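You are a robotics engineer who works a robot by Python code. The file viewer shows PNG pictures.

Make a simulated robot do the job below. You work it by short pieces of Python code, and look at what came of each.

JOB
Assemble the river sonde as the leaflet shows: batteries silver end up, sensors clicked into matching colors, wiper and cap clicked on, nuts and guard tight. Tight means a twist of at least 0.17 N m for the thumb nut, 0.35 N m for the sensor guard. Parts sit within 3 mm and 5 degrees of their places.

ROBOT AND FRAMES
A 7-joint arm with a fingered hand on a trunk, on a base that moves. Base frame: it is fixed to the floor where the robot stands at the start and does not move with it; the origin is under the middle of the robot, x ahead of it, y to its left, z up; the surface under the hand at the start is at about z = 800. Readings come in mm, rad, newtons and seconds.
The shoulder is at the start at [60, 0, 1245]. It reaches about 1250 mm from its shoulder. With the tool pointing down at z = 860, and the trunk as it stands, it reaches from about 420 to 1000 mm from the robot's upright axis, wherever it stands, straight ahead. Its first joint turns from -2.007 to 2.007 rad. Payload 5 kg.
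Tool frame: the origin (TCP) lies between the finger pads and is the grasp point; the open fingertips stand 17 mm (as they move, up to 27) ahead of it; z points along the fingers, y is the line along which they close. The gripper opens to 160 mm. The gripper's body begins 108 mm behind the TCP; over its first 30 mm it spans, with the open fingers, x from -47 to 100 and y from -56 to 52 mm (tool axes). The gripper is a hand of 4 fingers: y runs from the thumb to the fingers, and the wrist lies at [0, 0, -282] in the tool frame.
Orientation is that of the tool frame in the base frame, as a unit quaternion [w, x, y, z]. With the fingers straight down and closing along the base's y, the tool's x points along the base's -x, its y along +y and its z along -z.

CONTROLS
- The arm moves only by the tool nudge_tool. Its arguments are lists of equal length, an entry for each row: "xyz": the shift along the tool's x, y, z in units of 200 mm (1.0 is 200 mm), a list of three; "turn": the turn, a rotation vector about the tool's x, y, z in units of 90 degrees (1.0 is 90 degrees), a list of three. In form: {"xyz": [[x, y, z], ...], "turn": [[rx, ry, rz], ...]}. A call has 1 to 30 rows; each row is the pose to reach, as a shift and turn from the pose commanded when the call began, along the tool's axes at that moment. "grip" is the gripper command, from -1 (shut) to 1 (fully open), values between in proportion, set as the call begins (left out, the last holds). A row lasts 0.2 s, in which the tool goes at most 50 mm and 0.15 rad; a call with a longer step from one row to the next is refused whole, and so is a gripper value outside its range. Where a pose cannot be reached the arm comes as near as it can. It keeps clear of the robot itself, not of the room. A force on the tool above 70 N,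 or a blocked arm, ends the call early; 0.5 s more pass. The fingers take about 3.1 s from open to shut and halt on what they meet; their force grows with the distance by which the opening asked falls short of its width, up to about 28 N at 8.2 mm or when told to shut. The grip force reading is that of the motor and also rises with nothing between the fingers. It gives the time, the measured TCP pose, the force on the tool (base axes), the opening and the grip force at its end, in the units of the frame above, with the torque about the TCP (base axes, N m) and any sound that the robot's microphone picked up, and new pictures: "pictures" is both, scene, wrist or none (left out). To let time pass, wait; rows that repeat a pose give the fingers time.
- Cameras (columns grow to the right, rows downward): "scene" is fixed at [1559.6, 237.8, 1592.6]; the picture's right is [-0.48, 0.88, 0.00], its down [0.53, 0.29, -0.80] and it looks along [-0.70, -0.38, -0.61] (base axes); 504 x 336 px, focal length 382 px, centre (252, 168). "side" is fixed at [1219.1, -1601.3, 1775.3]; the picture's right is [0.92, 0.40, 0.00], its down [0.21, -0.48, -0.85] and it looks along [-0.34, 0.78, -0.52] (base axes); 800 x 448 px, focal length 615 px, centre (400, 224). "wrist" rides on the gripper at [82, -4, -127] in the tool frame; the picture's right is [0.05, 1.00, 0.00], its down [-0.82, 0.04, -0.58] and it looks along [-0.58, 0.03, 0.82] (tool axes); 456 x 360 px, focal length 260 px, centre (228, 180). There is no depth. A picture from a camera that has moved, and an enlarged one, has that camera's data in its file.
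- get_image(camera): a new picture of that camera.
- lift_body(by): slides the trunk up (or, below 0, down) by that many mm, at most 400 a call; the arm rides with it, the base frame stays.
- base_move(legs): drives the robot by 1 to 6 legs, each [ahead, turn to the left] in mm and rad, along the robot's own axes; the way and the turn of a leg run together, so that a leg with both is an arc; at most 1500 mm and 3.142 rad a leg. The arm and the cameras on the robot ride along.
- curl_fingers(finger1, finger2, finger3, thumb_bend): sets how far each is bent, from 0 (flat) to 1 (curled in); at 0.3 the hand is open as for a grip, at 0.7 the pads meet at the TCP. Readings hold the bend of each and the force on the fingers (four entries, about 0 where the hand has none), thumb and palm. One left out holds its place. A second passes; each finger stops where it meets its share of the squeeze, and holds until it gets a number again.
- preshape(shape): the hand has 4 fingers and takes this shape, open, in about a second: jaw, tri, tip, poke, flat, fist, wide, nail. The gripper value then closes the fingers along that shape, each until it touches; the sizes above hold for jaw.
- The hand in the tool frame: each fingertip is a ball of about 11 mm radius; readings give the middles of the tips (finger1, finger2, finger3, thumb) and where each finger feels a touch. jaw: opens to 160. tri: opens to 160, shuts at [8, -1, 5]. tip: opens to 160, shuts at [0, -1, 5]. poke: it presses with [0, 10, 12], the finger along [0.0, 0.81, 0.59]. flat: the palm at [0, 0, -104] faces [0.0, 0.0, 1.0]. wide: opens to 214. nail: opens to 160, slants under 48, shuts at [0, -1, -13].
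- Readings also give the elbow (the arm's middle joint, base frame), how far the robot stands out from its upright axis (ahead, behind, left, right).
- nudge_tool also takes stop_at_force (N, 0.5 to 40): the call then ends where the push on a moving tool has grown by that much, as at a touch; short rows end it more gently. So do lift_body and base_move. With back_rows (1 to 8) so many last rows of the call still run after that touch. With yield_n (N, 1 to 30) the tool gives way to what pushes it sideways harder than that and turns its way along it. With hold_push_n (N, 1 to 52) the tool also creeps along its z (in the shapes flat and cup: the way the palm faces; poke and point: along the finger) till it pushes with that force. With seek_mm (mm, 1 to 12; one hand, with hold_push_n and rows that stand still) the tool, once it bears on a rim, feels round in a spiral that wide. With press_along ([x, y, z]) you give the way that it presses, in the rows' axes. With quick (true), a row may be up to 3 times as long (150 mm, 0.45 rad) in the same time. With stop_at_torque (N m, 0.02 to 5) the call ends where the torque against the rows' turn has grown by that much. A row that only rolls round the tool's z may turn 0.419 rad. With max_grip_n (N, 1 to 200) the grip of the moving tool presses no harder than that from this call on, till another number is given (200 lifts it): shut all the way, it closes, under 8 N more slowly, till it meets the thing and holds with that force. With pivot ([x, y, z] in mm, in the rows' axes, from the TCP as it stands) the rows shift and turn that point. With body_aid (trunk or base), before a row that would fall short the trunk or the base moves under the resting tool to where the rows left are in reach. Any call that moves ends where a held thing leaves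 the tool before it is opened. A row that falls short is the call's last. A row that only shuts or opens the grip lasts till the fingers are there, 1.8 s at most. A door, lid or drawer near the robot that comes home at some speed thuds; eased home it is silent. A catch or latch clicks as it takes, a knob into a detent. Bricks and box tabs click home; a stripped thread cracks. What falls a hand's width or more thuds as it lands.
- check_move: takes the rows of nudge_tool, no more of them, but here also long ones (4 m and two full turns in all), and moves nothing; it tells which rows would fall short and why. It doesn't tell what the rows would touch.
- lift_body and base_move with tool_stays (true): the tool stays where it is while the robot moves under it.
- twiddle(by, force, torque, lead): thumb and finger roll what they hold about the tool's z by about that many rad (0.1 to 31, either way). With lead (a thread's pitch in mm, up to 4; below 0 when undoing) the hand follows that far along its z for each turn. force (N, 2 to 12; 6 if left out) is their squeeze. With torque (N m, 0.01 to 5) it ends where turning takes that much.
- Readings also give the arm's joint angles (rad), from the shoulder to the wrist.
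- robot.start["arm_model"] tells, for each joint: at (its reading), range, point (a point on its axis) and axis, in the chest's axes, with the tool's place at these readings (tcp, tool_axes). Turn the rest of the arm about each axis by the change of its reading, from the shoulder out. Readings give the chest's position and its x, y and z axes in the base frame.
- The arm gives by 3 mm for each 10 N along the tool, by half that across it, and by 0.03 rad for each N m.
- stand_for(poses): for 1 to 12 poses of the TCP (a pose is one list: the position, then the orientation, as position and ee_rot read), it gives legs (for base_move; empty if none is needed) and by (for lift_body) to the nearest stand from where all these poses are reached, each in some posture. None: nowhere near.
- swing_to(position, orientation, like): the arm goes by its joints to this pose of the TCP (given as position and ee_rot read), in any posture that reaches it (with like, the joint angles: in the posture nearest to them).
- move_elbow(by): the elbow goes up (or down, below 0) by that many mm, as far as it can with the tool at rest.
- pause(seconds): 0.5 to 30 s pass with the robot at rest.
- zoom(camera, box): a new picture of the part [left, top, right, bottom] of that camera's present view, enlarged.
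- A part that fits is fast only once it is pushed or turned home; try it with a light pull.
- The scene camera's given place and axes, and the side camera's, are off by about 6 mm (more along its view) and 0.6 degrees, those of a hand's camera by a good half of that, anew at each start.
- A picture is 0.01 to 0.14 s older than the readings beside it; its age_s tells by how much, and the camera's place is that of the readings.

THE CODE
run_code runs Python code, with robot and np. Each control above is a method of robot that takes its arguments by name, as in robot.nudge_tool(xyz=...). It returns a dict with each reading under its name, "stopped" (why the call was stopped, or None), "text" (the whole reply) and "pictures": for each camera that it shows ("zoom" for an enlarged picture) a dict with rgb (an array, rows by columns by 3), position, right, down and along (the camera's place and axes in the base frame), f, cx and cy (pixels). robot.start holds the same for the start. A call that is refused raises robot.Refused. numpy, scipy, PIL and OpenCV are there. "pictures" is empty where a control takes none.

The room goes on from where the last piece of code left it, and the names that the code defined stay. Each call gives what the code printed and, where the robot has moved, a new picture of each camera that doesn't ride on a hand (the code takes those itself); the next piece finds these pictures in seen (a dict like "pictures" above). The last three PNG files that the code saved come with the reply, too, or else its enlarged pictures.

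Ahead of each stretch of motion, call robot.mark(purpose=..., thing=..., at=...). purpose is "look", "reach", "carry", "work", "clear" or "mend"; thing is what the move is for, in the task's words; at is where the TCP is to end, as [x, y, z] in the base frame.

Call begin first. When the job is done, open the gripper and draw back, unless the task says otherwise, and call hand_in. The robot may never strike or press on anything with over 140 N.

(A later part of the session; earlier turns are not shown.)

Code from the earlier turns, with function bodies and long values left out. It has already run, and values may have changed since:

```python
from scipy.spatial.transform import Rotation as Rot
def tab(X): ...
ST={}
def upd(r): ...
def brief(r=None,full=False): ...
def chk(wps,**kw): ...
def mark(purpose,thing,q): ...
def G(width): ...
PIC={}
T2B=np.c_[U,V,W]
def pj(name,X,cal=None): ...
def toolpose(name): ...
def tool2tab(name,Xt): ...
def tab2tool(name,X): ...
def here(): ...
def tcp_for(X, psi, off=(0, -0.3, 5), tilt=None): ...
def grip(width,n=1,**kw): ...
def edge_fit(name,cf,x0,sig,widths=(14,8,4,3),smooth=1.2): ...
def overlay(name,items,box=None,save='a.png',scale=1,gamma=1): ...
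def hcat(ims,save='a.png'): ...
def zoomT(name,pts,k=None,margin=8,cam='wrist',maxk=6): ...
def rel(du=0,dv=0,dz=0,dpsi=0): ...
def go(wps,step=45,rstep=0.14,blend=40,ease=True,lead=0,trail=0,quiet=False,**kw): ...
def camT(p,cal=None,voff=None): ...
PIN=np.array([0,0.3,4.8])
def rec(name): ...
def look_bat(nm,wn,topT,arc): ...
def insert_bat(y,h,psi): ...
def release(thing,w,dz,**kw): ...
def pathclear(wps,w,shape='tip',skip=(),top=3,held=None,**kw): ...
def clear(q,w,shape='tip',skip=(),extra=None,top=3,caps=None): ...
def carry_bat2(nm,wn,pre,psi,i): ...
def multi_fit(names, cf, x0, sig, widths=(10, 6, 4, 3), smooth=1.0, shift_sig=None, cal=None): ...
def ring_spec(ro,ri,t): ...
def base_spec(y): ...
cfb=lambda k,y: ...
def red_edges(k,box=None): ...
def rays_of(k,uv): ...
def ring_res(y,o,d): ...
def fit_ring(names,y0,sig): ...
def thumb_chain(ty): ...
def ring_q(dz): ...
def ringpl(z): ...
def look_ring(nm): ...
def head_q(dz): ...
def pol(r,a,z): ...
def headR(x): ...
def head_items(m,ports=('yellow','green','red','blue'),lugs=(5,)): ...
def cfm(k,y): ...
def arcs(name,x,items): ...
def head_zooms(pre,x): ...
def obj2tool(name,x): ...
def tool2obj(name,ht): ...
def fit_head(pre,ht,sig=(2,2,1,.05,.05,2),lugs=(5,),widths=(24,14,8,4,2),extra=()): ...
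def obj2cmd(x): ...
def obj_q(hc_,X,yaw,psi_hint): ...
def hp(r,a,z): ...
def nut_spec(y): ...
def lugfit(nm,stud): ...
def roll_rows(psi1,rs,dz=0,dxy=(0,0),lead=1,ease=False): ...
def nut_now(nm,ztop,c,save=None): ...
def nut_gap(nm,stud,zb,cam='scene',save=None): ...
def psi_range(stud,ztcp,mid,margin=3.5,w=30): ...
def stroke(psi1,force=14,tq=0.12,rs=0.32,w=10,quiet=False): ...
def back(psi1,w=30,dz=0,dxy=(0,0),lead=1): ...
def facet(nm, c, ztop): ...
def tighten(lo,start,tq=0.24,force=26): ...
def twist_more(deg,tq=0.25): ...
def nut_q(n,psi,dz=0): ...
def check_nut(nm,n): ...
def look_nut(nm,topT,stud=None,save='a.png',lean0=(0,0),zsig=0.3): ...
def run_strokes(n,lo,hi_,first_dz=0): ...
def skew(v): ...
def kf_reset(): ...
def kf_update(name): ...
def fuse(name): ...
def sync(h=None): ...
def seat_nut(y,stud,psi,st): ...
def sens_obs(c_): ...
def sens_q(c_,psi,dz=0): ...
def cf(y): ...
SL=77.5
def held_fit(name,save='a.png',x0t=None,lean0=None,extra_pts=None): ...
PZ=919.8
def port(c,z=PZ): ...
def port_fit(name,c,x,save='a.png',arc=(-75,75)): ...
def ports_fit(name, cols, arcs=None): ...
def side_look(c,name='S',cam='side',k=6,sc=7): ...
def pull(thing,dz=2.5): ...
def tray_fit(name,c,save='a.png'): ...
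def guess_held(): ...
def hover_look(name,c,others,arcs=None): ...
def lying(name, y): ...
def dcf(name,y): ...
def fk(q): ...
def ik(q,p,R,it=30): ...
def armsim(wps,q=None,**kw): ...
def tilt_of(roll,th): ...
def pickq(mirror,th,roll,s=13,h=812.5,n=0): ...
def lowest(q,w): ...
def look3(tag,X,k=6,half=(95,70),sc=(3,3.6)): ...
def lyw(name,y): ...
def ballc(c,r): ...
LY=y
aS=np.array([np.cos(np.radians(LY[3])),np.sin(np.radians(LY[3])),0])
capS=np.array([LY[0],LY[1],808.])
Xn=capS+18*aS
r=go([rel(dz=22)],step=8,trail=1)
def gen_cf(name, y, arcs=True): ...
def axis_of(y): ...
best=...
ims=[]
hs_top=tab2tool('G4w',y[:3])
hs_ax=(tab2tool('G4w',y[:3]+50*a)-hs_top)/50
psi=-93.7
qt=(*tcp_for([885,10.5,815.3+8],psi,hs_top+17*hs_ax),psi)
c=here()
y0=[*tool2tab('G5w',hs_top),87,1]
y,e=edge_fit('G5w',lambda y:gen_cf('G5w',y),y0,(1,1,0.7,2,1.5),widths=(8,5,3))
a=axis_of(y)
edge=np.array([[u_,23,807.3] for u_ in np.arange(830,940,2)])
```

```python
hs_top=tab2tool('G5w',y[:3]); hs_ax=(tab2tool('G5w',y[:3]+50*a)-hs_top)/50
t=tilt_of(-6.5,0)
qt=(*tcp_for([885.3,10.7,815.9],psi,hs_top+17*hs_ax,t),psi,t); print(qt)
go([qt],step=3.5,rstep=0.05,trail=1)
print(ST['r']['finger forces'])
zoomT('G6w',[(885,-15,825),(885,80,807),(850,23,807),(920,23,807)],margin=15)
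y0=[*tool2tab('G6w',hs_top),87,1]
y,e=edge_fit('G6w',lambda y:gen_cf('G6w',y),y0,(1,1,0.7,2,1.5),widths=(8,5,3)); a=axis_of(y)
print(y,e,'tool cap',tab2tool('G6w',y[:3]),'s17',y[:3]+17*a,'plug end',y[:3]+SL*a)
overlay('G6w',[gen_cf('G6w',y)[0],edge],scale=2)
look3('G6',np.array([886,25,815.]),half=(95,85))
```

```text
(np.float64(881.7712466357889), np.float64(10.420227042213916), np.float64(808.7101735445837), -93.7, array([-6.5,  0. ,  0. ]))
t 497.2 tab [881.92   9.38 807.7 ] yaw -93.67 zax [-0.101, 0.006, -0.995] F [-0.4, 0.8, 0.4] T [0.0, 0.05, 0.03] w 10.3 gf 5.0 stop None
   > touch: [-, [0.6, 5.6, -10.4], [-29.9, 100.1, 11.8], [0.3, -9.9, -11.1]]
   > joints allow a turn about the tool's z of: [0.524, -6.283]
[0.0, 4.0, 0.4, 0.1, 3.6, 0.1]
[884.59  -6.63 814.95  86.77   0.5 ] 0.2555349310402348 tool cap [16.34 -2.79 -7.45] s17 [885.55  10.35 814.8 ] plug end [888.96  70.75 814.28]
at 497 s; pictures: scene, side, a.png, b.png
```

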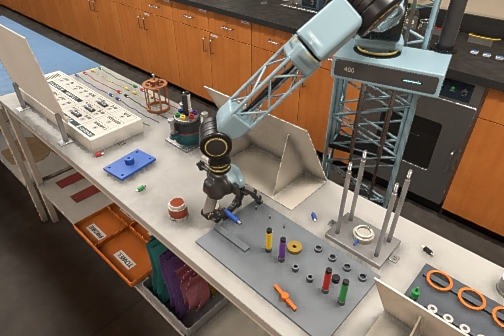

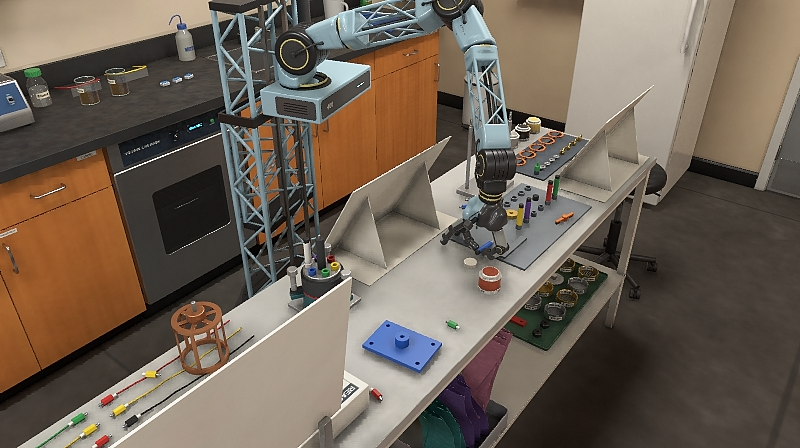

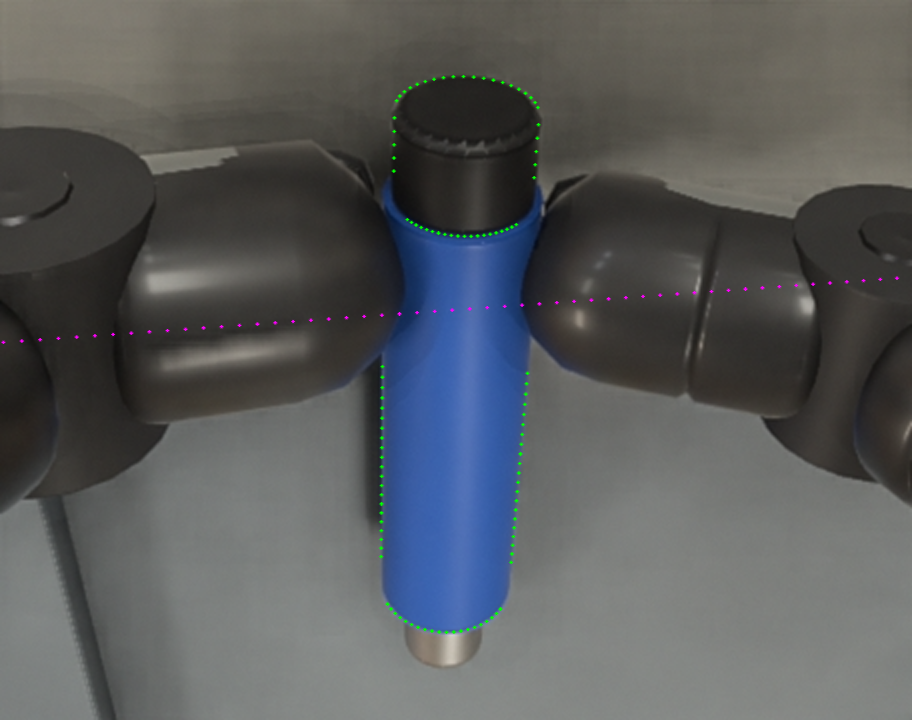

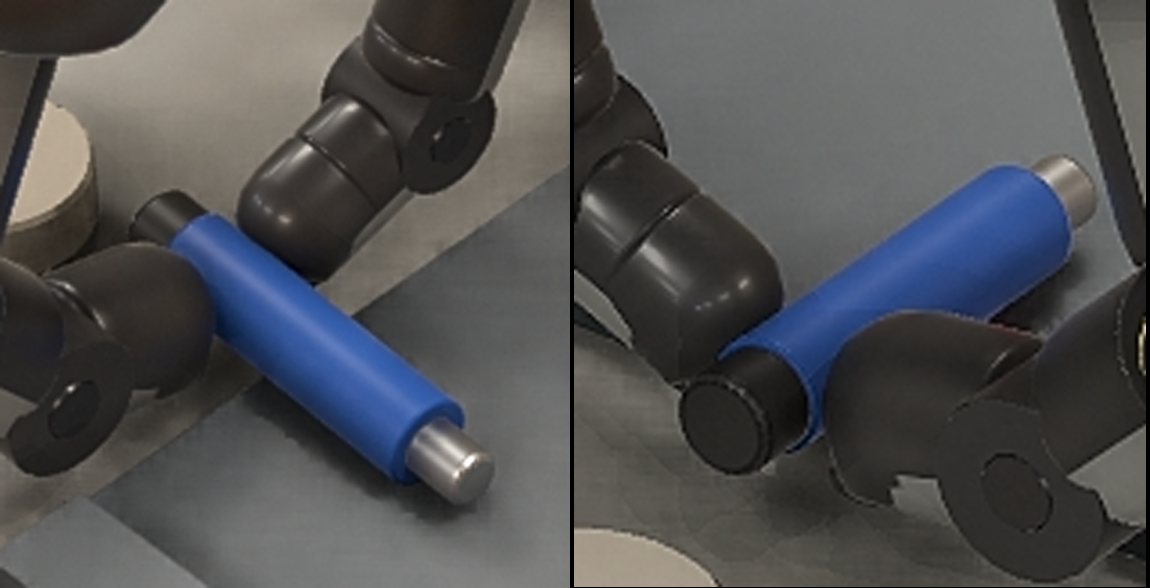

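```python
go([rel(dz=-0.6)],ease=False)
grip(24)
r=upd(robot.pause(seconds=0.5))
zoomT('G7w',[(885,-15,825),(885,80,807),(850,23,807),(920,23,807)],margin=15)
y,e=edge_fit('G7w',lambda y:gen_cf('G7w',y),[*y[:2],y[2]-0.6,y[3],0],(2,1,0.7,2,1.5),widths=(12,8,5,3)); a=axis_of(y)
print(y,e,'tool cap',tab2tool('G7w',y[:3]),'s17',y[:3]+17*a,'plug end',y[:3]+SL*a)
overlay('G7w',[gen_cf('G7w',y)[0],edge],scale=2)
look3('G7',np.array([886,25,815.]),half=(95,85))
```

```text
t 497.7 tab [881.56   9.59 807.5 ] yaw -93.73 zax [-0.103, 0.004, -0.995] F [-0.4, -0.3, 0.4] T [0.07, 0.14, -0.01] w 10.3 gf 5.1 stop None
   > touch: [-, [-1.0, 4.8, -11.1], [-29.9, 99.5, 9.3], [-0.3, -9.5, -10.9]]
   > joints allow a turn about the tool's z of: [0.524, -6.283]
t 499.4 tab [881.68   9.52 807.2 ] yaw -93.74 zax [-0.1, 0.007, -0.995] F [-0.4, 0.1, -0.8] T [-0.01, -0.01, -0.03] w 23.4 gf 0.2 stop None
   > mean force: [0.2, -0.16, 0.18]
   > joints allow a turn about the tool's z of: [0.524, -6.283]
   tips [-0.3, 22.2, -10.9] [-0.2, -25.5, -13.1] [0.0, 0.1, 0.0, 0.0, 0.1, 0.0]
[883.    -7.07 813.34  86.52  -1.61] 0.2829967250165147 tool cap [16.69 -1.16 -6.16] s17 [884.03   9.89 813.82] plug end [887.7   70.25 815.52]
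at 500 s; pictures: scene, side, a.png, b.png
```

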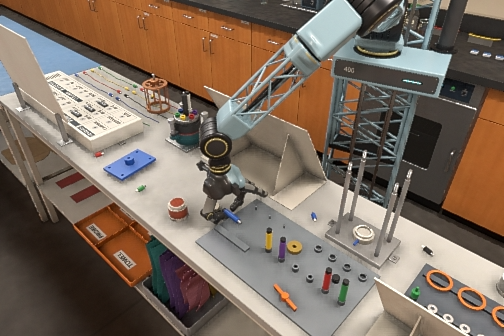

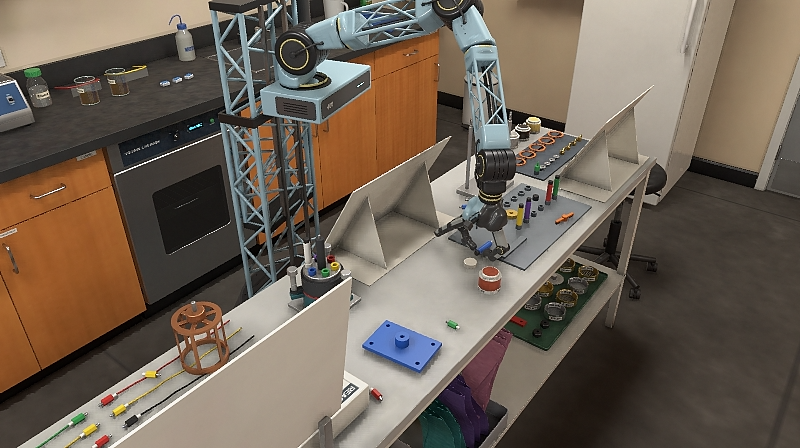

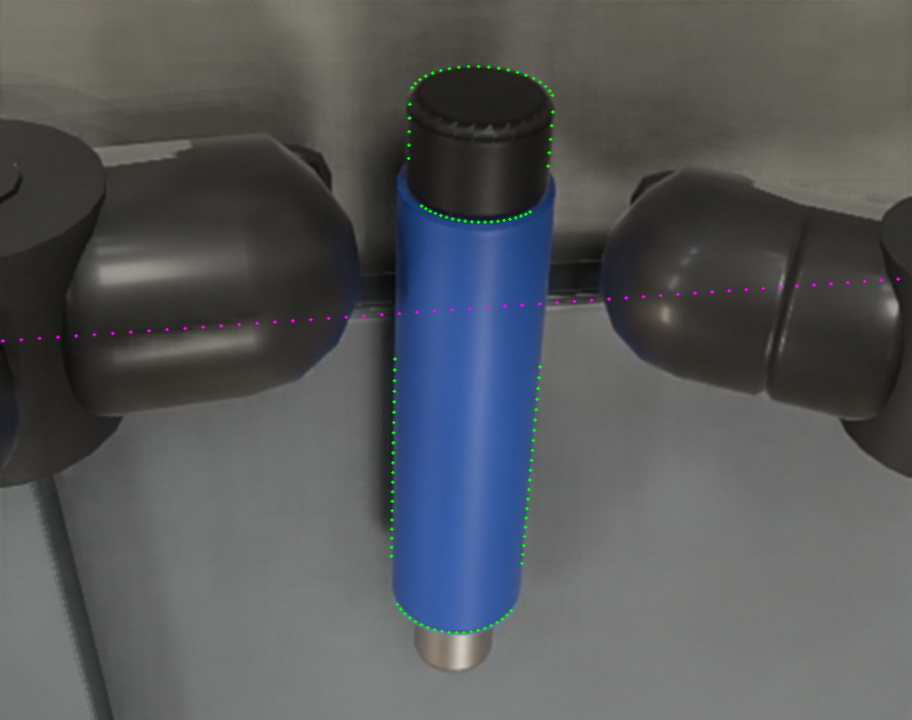

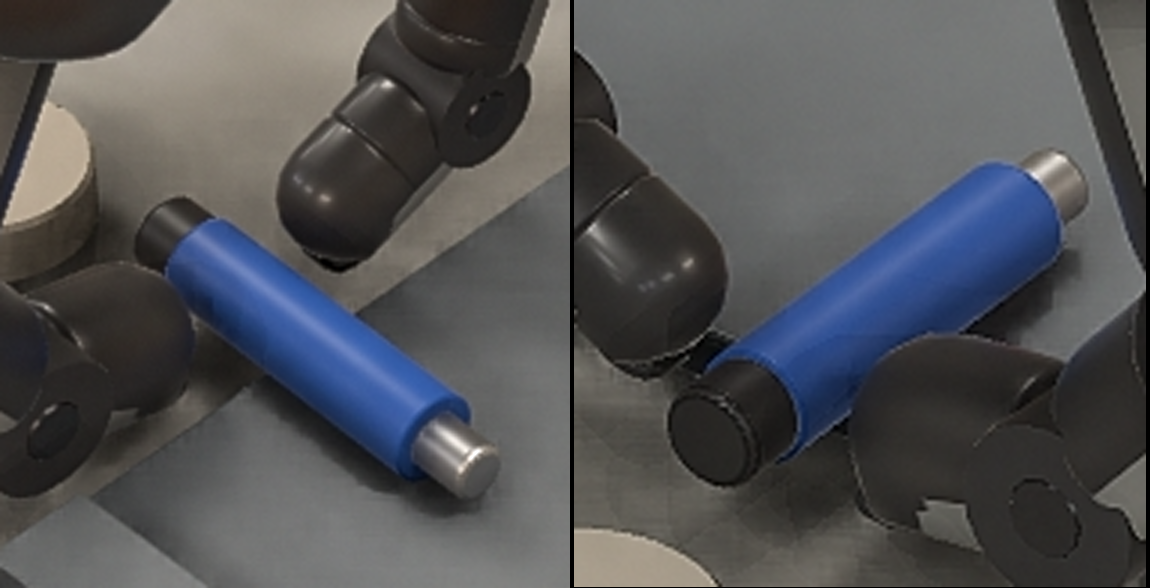

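```python
c=here(); TH=41; RO=2.0
def pickq2(y,s,h,n=0,th=None,ro=None):
    a=axis_of([0,0,0,y[3],0]); psi=y[3]-180; t=tilt_of(-(ro or RO),-(th or TH))
    X=np.array(y[:3])+s*a+n*np.array([-a[1],a[0],0]); X[2]=h
    return (*tcp_for(X,psi,PIN,t),psi,t)
qv=pickq2(y,15,858); print(qv,lowest(qv,160),clear(qv,160,top=4))
wps=[(c[0],c[1],c[2]+22,c[3],ST['tilt']),qv]
print(pathclear(wps,45,top=4,blend=10))
```

```text
(np.float64(884.1463206063972), np.float64(4.730142450177244), np.float64(861.609929342372), np.float64(-93.47954485635596), array([ -1.91, -41.  ,   0.72])) {'f0': np.float64(849.4), 'f1': np.float64(866.9), 'f2': np.float64(894.1), 't0': np.float64(842.5), 't1': np.float64(860.3), 't2': np.float64(885.2), 'o': np.float64(828.1), 'body': np.float64(917.5), 'wrist': np.float64(925.2), 'wristj': np.float64(993.5), 'cam': np.float64(884.6)} [(32.3, 'tray', 'o'), (40.4, 'rail', 't0'), (42.4, 'clay', 't1'), (58.6, 'leaf', 'o')]
[(-1.0, 'tray', 'f0', [882.0, 10.0, 814.0, -94.0]), (10.2, 'rail', 't0', [882.0, 10.0, 814.0, -94.0]), (28.1, 'disc', 't0', [882.0, 10.0, 814.0, -94.0]), (33.3, 'leaf', 'o', [882.0, 10.0, 814.0, -94.0])]
at 500 s; pictures: none, as the robot has not moved
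```

```python
mark('mend','blue sensor',qv)
go(wps,step=[11,25],blend=10)
r=upd(robot.preshape(shape='tip')); brief(r)
Xg=np.array([886,30,814.])
zoomT('H1s',[Xg],cam='scene',k=6); zoomT('H1w',[(885,-15,814),(885,80,814),(860,23,807),(910,23,807)],margin=15)
y2,sh,err=multi_fit(['H1w','H1s'],gen_cf,y,(2,1,1,2,3),widths=(12,8,5,3,2),smooth=0.9,shift_sig={'H1w':3,'H1s':1}); print(y2,sh.tolist(),err)
ims=[]
for n_ in ('H1w','H1s'):
    uv=pj(n_,gen_cf(n_,y2)[0]); ims.append(overlay(n_,[gen_cf(n_,y2)[0]],np.r_[uv.min(0)-40,uv.max(0)+40],save=None,scale=2.2 if n_=='H1w' else 3.5))
hcat(ims)
```

```text
t 502.0 tab [883.48   3.17 861.4 ] yaw -94.91 zax [0.014, 0.654, -0.756] F [0.2, 0.1, -0.5] T [0.04, 0.01, -0.02] w 23.4 gf 0.1 stop None
   > joints allow a turn about the tool's z of: [0.873, -6.283]
t 502.9 tab [883.58   3.2  861.  ] yaw -94.76 zax [0.012, 0.655, -0.756] F [0.3, 0.3, -1.1] T [-0.01, 0.01, -0.02] w 158.5 gf 0.1 stop None
[883.51  -7.07 814.91  87.03   0.2 ] [[-2.5358011342942515, 1.8591851894226628], [0.40988156725371333, -0.27786747196433376]] {'H1w': 0.24, 'H1s': 0.22}
at 503 s; pictures: scene, side, a.png
```

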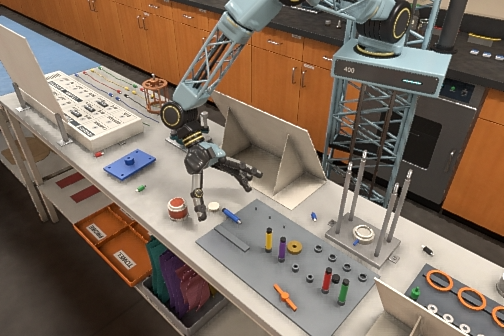

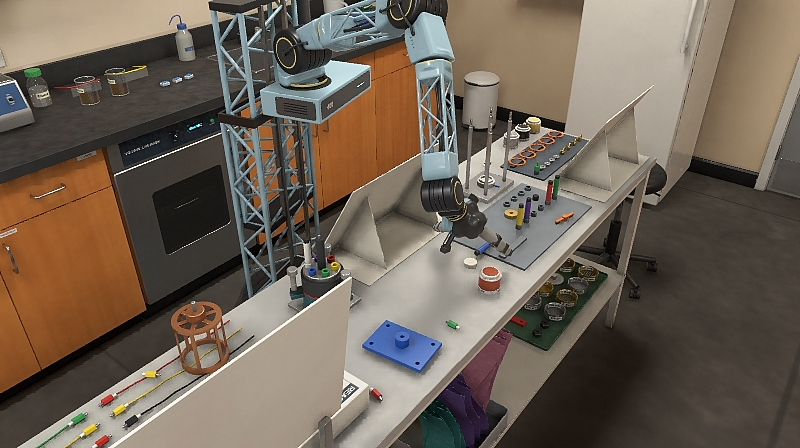

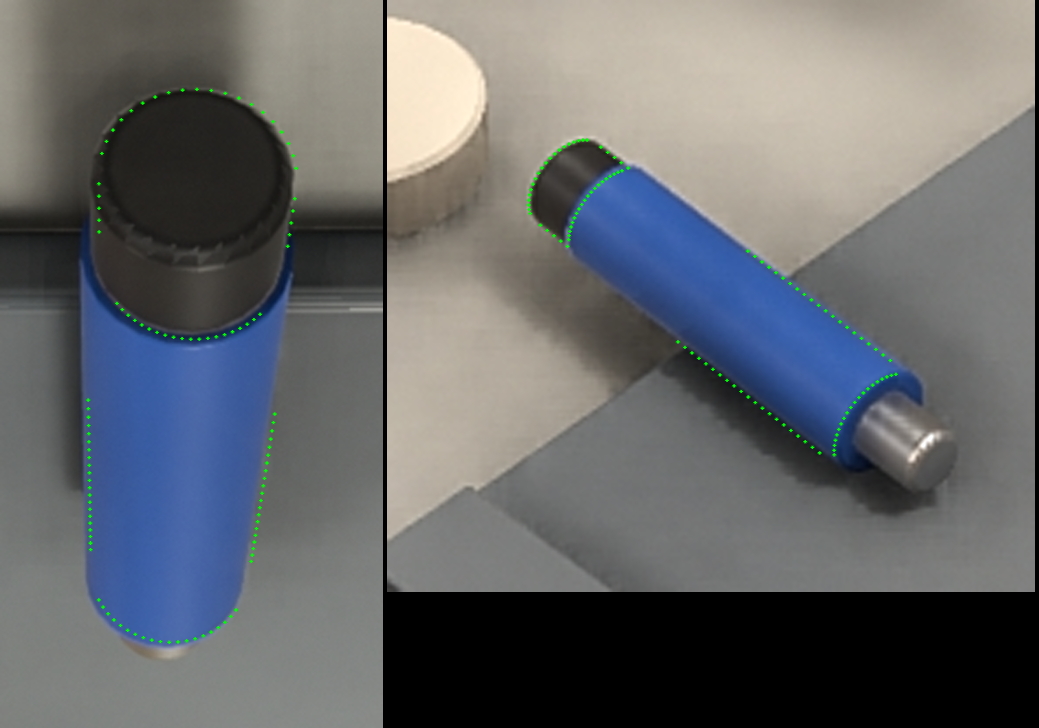

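```python
y=y2; aS=axis_of([0,0,0,y[3],0]); nS=np.array([-aS[1],aS[0],0])
q1=pickq2(y,15,852); q2=pickq2(y,15,826)
mark('mend','blue sensor',pickq2(y,15,815))
r=go([q1,q2],step=[0.7,7],blend=1,ease=False,grip=G(23)); print(r['fingertips'])
zoomT('H2w',[(884,-15,835),(884,80,814),(855,10,807),(913,10,807),(884,-10,800)],margin=15)
yw,e=edge_fit('H2w',lambda y_:lyw('H2w',y_),[*y[:4]],(2,1.5,2,0.5)); print(yw,e)
overlay('H2w',[lyw('H2w',yw)[0],edge],scale=2)
d=tool2tab('H2w',PIN)-yw[:3]; print('pinch rel. sensor (wrist) s,n,h',d@aS,d@nS,d[2]); rec('H2w')
tips=np.array(ST['r']['fingertips'])[[1,3]]
Tt=np.array([tab(ST['p']+ST['R'].apply(t_)) for t_ in tips]); print('tips by reading',[(round((t_-y[:3])@aS,1),round((t_-y[:3])@nS,1),round(t_[2]-y[2],1)) for t_ in Tt])
```

```text
t 505.8 tab [884.94   4.29 830.5 ] yaw -94.47 zax [0.009, 0.654, -0.757] F [-0.2, 0.2, -0.3] T [0.0, 0.02, 0.0] w 27.8 gf 0.2 stop None
   > joints allow a turn about the tool's z of: [0.873, -6.283]
[[30.6, 122.7, -14.6], [-0.5, 19.6, 6.2], [-30.0, 125.6, -14.2], [-0.2, -28.9, 4.3]]
[883.78  -6.93 815.59  86.99] 0.2023291543386051
pinch rel. sensor (wrist) s,n,h 14.799614634933496 0.1379967033759847 11.045403936332832
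H2w cmd [884.59   4.73 829.86] read-cmd [ 0.36 -0.44  0.64] cam-cmd [-0.02  0.34  0.93] yaw err -0.66 zax [0.0088, 0.6545, -0.756]
tips by reading [(np.float64(15.8), np.float64(18.9), np.float64(11.8)), (np.float64(14.4), np.float64(-29.6), np.float64(11.5))]
at 506 s; pictures: scene, side, a.png
```

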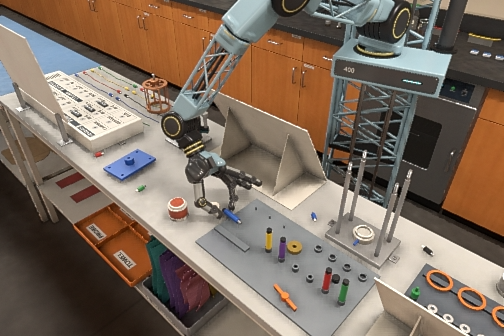

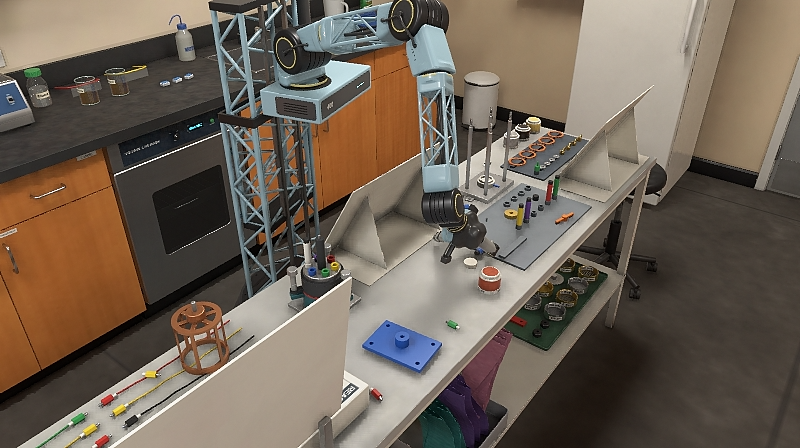

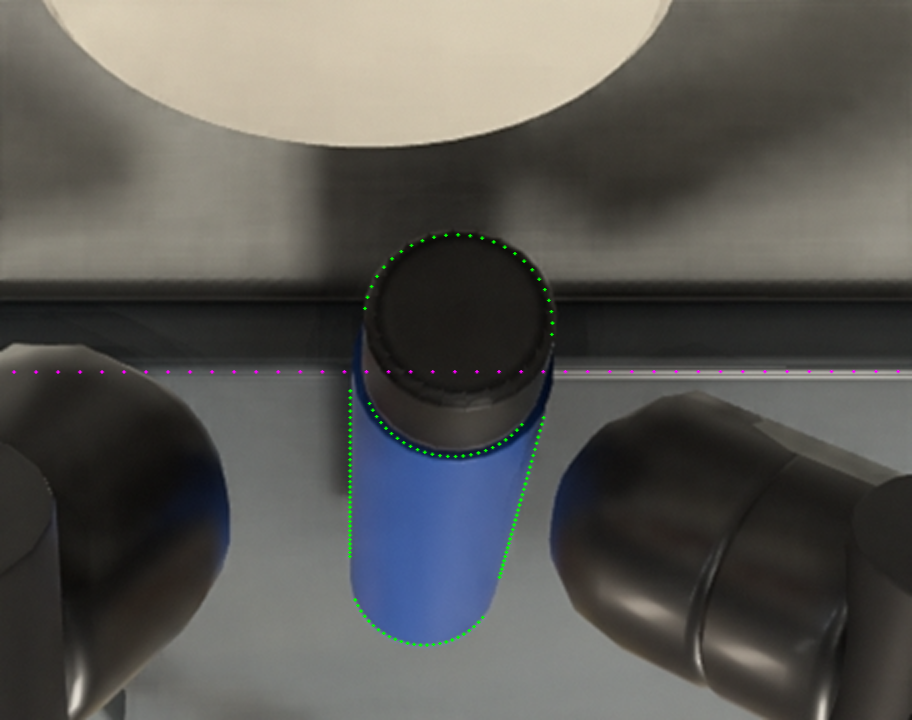

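```python
r=upd(robot.pause(seconds=0.5)); brief(r); print(r['fingertips'],r['bend'],r['finger forces'])
zoomT('H3w',[(884,-15,835),(884,80,814),(855,10,807),(913,10,807),(884,-10,800)],margin=15)
overlay('H3w',[lyw('H3w',yw)[0],edge],scale=2)
```

```text
t 506.3 tab [885.07   4.22 830.5 ] yaw -94.47 zax [0.009, 0.654, -0.757] F [-0.1, 0.3, 0.1] T [-0.03, 0.04, 0.0] w 23.8 gf 0.0 stop None
   > mean force: [0.0, -0.08, -0.26]
[[29.7, 120.5, -10.2], [-0.5, 19.6, 6.2], [-30.0, 123.7, -12.6], [0.4, -25.7, 4.4]] [0.04, 0.65, 0.02, 0.63] [0.0, 0.0, 0.0, 0.0, 0.0, 0.0]
at 506 s; pictures: scene, side, a.png
```

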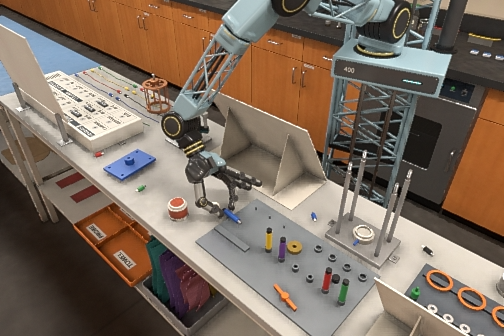

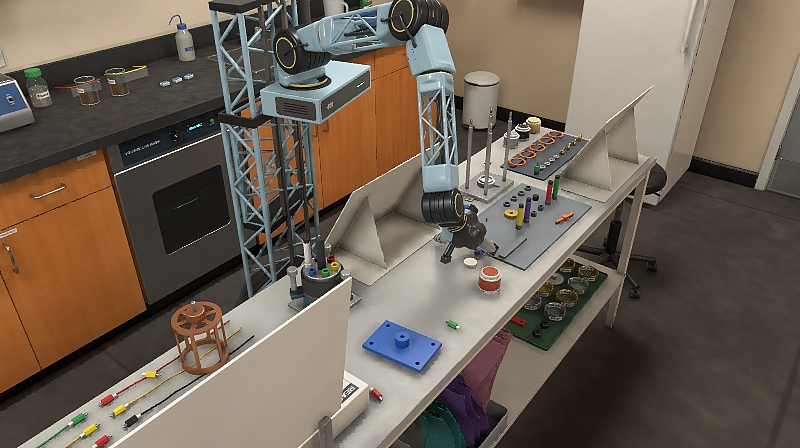

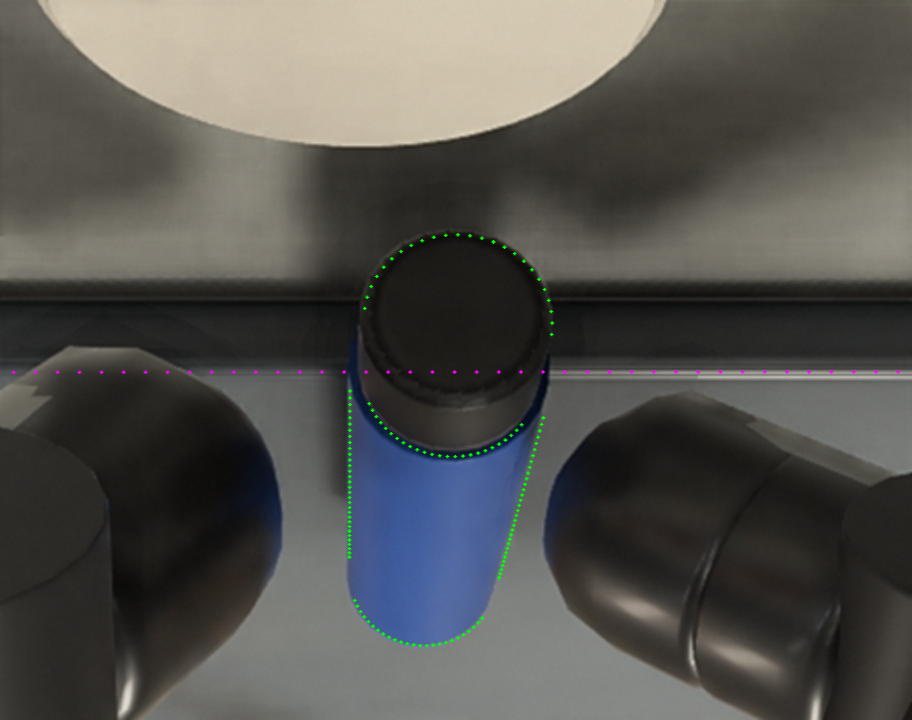

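```python
d=1.4*nS+0.3*aS
r=go([rel(d[0],d[1],-5),rel(d[0],d[1],-11.6)],step=[4,1.7],blend=2,ease=False,stop_at_force=2.0)
print(r['finger forces'],r['fingertips'])
zoomT('H4w',[(884,-15,830),(884,80,814),(855,10,807),(913,10,807),(884,-10,800)],margin=15)
yw,e=edge_fit('H4w',lambda y_:lyw('H4w',y_),[*y[:4]],(2,1.0,2,0.5)); print(yw,e)
overlay('H4w',[lyw('H4w',yw)[0],edge],scale=2)
d=tool2tab('H4w',PIN)-yw[:3]; print('pinch rel. sensor (wrist) s,n,h',d@aS,d@nS,d[2])
look3('H4',np.array([885,10,815.]),half=(95,85))
```

```text
t 508.3 tab [883.07   4.72 819.5 ] yaw -94.27 zax [0.008, 0.654, -0.757] F [0.3, -0.3, 1.2] T [0.0, -0.03, -0.03] w 23.1 gf 0.2 stop stopped in row 6: the force on the tool changed by as much as was asked; the commanded pose now lies on the row's line, as far along as the tool got
   > touch: [-, -, -, [8.1, -27.2, 18.6]]
   > joints allow a turn about the tool's z of: [0.873, -6.283]
   > stopped in row 6: the force on the tool changed by as much as was asked; the commanded pose now lies on the row's line, as far along as the tool got
[0.1, 0.0, 0.0, 0.1, 0.8, 0.0] [[30.1, 119.4, -10.0], [0.7, 22.1, 5.7], [-30.3, 122.0, -12.4], [0.5, -24.1, 3.0]]
[883.44  -7.01 815.48  86.99] 0.44195897261468836
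pinch rel. sensor (wrist) s,n,h 15.039811616287048 0.9945032296060349 0.4927226056187237
at 508 s; pictures: scene, side, a.png, b.png
```

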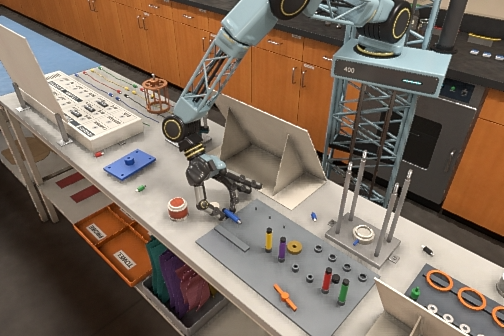

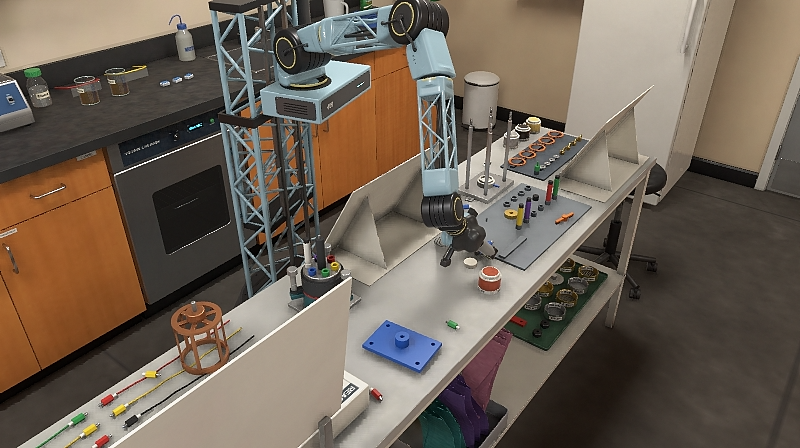

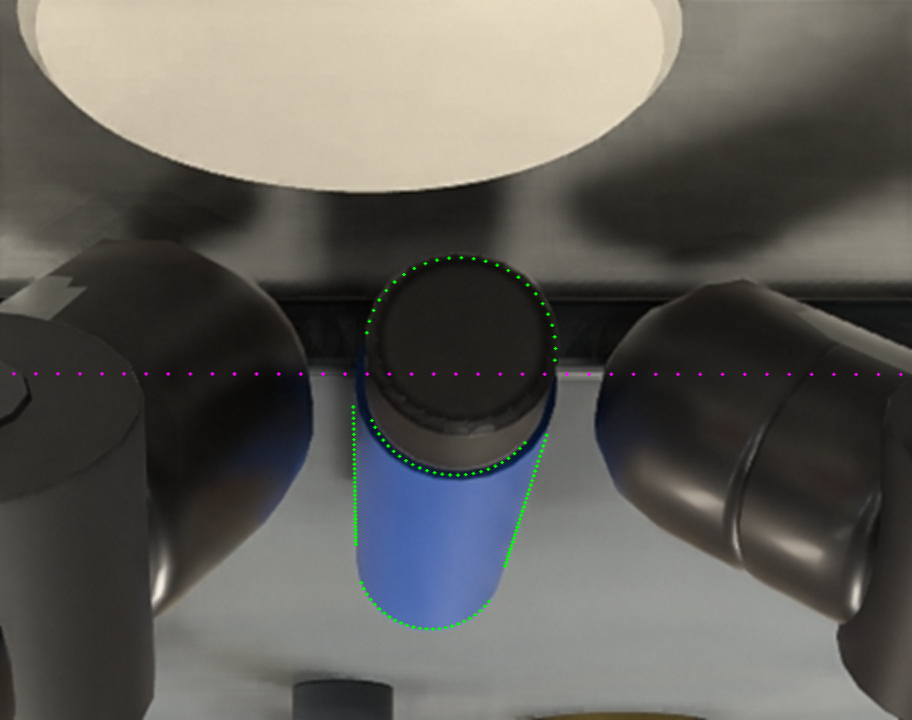

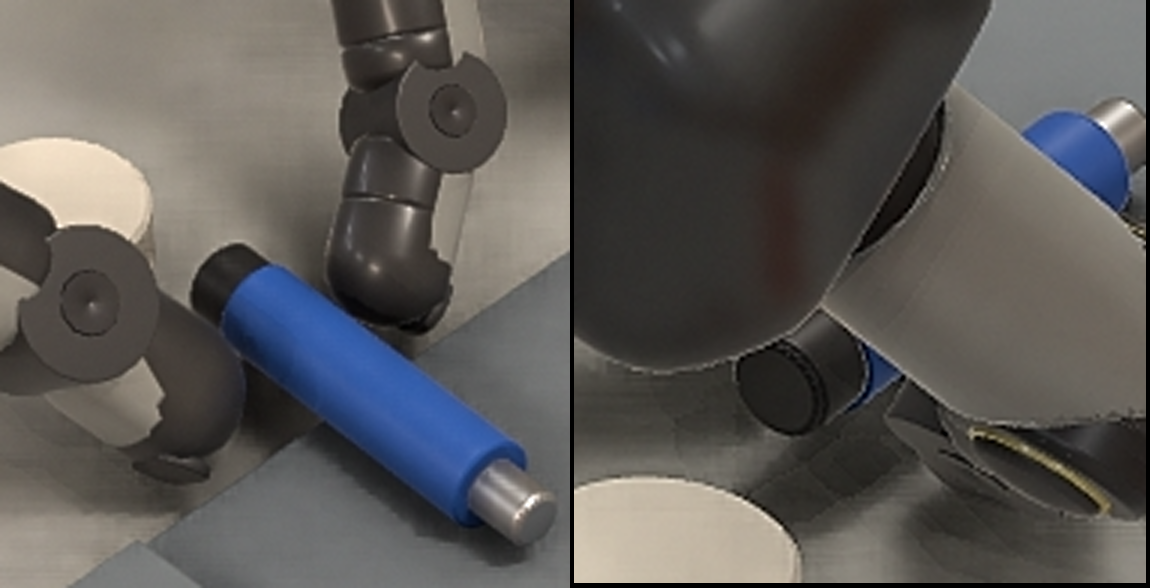

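```python
r=grip(0,max_grip_n=12)
r=go([rel(dz=20)],step=7,trail=2); print(r['finger forces'],r['fingertips'])
def held_gen(name,t_top,t_ax,save='a.png',sig=(1.5,1.5,1.5,3,3)):
    o=tab(ST['cp']); Rc=T2B.T@ST['cR'].as_matrix(); top=o+Rc@t_top; ax=Rc@t_ax
    zoomT(name,[top-8*ax,top+90*ax,top+15*ax+Rc@[0,25,0],top+15*ax-Rc@[0,25,0],top+Rc@[10,0,0]],margin=15)
    top=tool2tab(name,t_top); Rp=toolpose(name)[1]
    def mk(p):
        a=Rot.from_rotvec(np.radians(p[3])*np.array([0,1,0])).apply(t_ax); a=a+np.radians(p[4])*np.array([0,1,0]); a/=np.linalg.norm(a)
        return t_top+p[:3],a
    def cf(p):
        t_,a=mk(p); X=tool2tab(name,t_); A=Rp@a
        o_,_=camT(PIC[name]); d=o_-X; dp=d-(d@A)*A; dist=np.linalg.norm(dp); e1=dp/dist; e2=np.cross(A,e1); P=[];T=[]
        b=np.arccos(8/dist); ss=np.arange(38,63,1.5)
        for sg in (1,-1): P.append(X+np.outer(ss,A)+8*(np.cos(b)*e1+sg*np.sin(b)*e2)); T.append(np.tile(A,(len(ss),1)))
        for s,r_,a0,a1 in [(0,7,100,260),(10,7,-50,50),(66.6,8,-60,60)]:
            an=np.radians(np.linspace(a0,a1,25)); P.append(X+s*A+r_*(np.outer(np.cos(an),e1)+np.outer(np.sin(an),e2))); T.append(np.outer(-np.sin(an),e1)+np.outer(np.cos(an),e2))
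        return np.vstack(P),np.vstack(T)
    p,e=edge_fit(name,cf,np.zeros(5),sig,widths=(12,8,5,3)); t_,a=mk(p)
    if save: overlay(name,[cf(p)[0]],scale=2,save=save)
    print(name,'err %.2f'%e,'top',t_,'axis',np.round(a,4).tolist(),'s15',t_+15*a,'tab bottom',tool2tab(name,t_+SL*a),'tab axis',np.round(Rp@a,4).tolist())
    return t_,a
tt=tab2tool('H4w',yw[:3]); ta=(tab2tool('H4w',np.array(yw[:3])+50*aS)-tt)/50
tt,ta=held_gen('H5w',tt,ta)
look3('H5',np.array([885,20,835.]),half=(95,85))
```

```text
t 509.6 tab [882.81   4.54 819.6 ] yaw -94.59 zax [0.005, 0.654, -0.756] F [-0.8, 0.0, 0.6] T [0.0, 0.21, 0.0] w 14.5 gf 7.9 stop None
   > mean force: [-0.03, 0.06, 0.72]
   > touch: [[36.0, 115.3, 0.0], [0.8, 7.4, 4.2], -, [-0.4, -7.3, 3.5]]
   > joints allow a turn about the tool's z of: [0.873, -6.283]
   tips [0.1, 16.2, 6.1] [0.1, -18.6, 2.7] [1.5, 4.2, 0.1, 0.0, 4.3, 0.0]
t 510.9 tab [882.84   5.59 839.5 ] yaw -94.52 zax [0.008, 0.655, -0.756] F [-1.0, -0.4, -0.8] T [-0.01, 0.02, -0.02] w 13.2 gf 5.2 stop None
   > mean force: [0.3, -0.33, -0.43]
   > touch: [-, [-0.2, 6.8, 6.1], -, [-0.1, -9.2, 3.9]]
   > joints allow a turn about the tool's z of: [0.873, -6.283]
[0.1, 4.5, 0.0, 0.1, 4.7, 0.0] [[29.8, 97.1, 3.6], [0.1, 16.2, 6.1], [-29.7, 97.2, 3.3], [0.3, -19.4, 3.9]]
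H5w err 0.51 top [11.93 -0.88 -7.98] axis [-0.7186, -0.0144, 0.6953] s15 [ 1.15 -1.1   2.44] tab bottom [888.21  68.06 832.94] tab axis [0.0616, 0.9965, -0.0573]
at 511 s; pictures: scene, side, a.png, b.png
```

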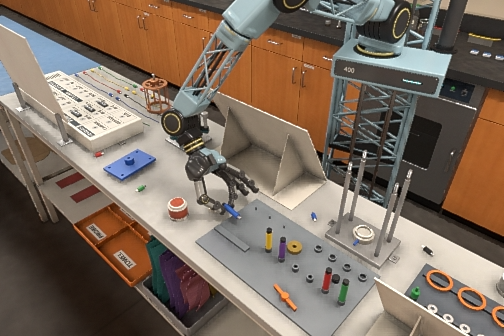

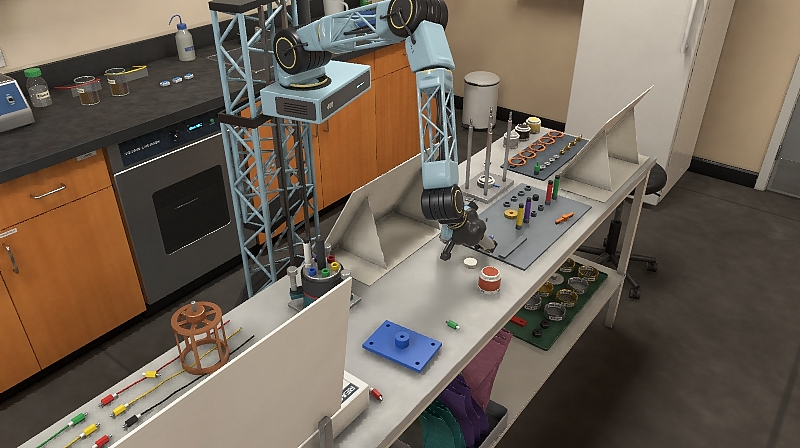

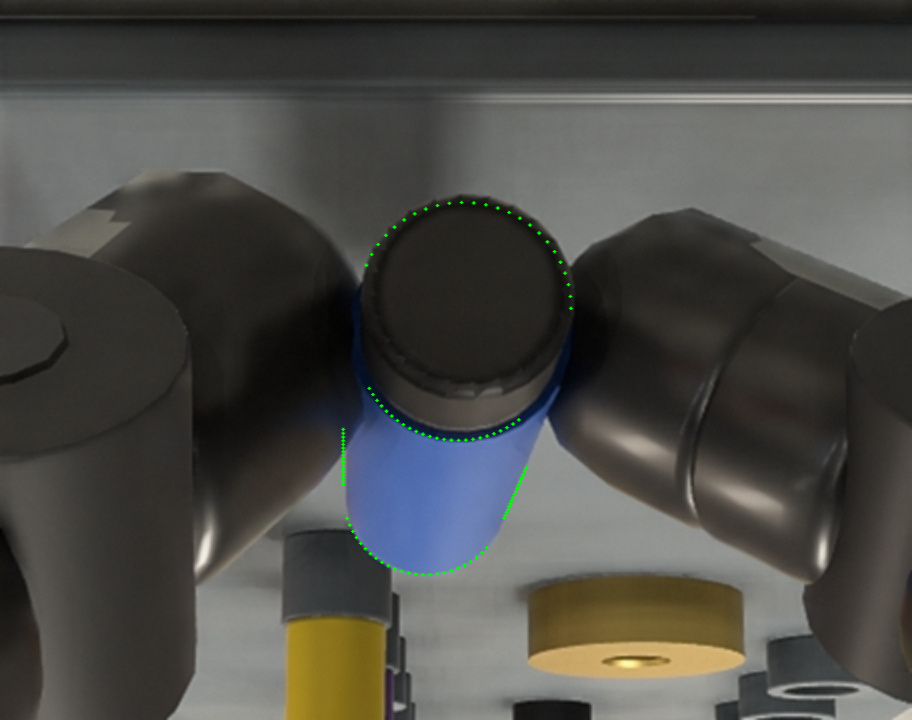

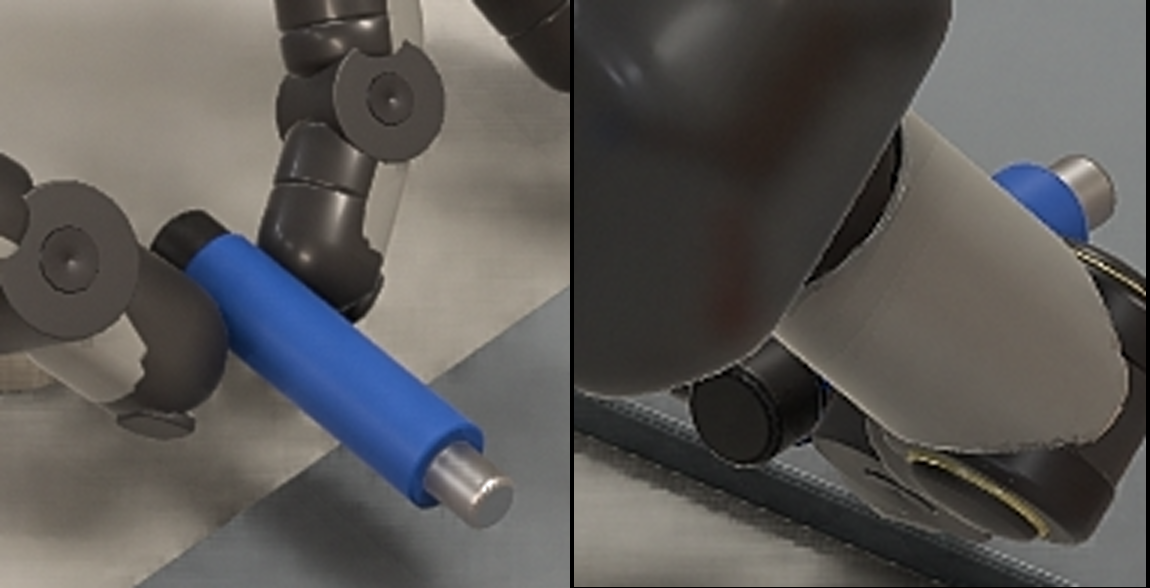

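```python
r=grip(0,max_grip_n=10)
tt,ta=held_gen('H6w',tt,ta)
def upright_q(tt,ta,X,psi,s=SL):
    # pose that holds the sensor upright with its point s at X; tool x heading psi
    ax=np.cross(ta,[0,0,1.]); n=np.linalg.norm(ax); tilt=np.degrees(ax/n*np.arctan2(n,ta[2]))
    return (*tcp_for(X,psi,tt+s*ta,tilt),psi,tilt)
qh=upright_q(tt,ta,port('blue',PZ+8),112); print(qh)
qe=upright_q(tt,ta,port('blue',988.5-SL),112); print(clear(qe,22,top=4))
c=here(); t0=ST['tilt']
wps=[(884,-5,880,c[3],t0*0.85),(890,-70,925,-45,t0*0.15),(895,-210,945,20,qh[4]*0.35),(860,-400,975,80,qh[4]*0.75),(760,-485,1005,108,qh[4]),(qh[0]+6,qh[1]-12,qh[2]+12,112,qh[4]),qh]
BL=[15,50,70,70,35,8]
hc=[(tt,tt+72*ta,8)]
print(pathclear(wps,14,held=hc,top=8,blend=BL)); armsim(wps,blend=BL); chk(wps)
```

```text
t 511.6 tab [882.86   5.49 839.4 ] yaw -94.52 zax [0.008, 0.655, -0.756] F [-0.3, 0.4, 0.3] T [0.02, 0.0, 0.02] w 13.1 gf 4.7 stop None
   > mean force: [-0.01, 0.11, -0.24]
   > touch: [-, [0.3, 7.7, 6.2], -, [0.3, -8.8, 4.0]]
   > joints allow a turn about the tool's z of: [0.873, -6.283]
   tips [0.1, 16.2, 6.1] [0.3, -19.4, 3.9] [0.1, 3.9, 0.0, 0.0, 3.9, 0.0]
H6w err 0.49 top [13.14 -1.02 -9.9 ] axis [-0.7133, -0.0103, 0.7008] s15 [ 2.44 -1.18  0.61] tab bottom [887.94  65.82 832.9 ] tab axis [0.0573, 0.9963, -0.0645]
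(np.float64(696.167732642128), np.float64(-440.35098932880607), np.float64(988.9977346328183), 112, array([-0.66, 45.51,  0.  ]))
[(3.6, 'in_white', 't0'), (8.6, 'post', 'f0'), (16.8, 'nutB', 'o'), (34.6, 'nutR', 't0')]
[(4.5, 'in_white', 't0', [696.0, -440.0, 989.0, 112.0]), (5.3, 'port_blue', 'held', [696.0, -440.0, 989.0, 112.0]), (7.4, 'post', 'f0', [696.0, -440.0, 989.0, 112.0]), (17.3, 'hbody', 'held', [696.0, -440.0, 989.0, 112.0]), (20.5, 'port_green', 'held', [698.0, -444.0, 993.0, 112.0]), (23.7, 'tray', 'o', [883.0, 3.0, 846.0, -94.0]), (28.1, 'disc', 'held', [883.0, 3.0, 846.0, -94.0]), (33.7, 'rail', 't0', [883.0, 3.0, 846.0, -94.0])]
 end q [ 1.22  1.19  0.2   0.95  0.09  1.76 -1.21] max err 0.0 min margin 0.05 forearm axis to leaf 161 elbow [ 475. -334. 1391.] j6 [ 769. -628. 1186.]
every row is in reach
fingertips at the last pose, as now bent (base frame): [[654.0, -571.0, 1011.0], [573.0, -599.0, 986.0], [658.0, -612.0, 968.0], [538.0, -605.0, 987.0]]
at 512 s; pictures: scene, side, a.png
```

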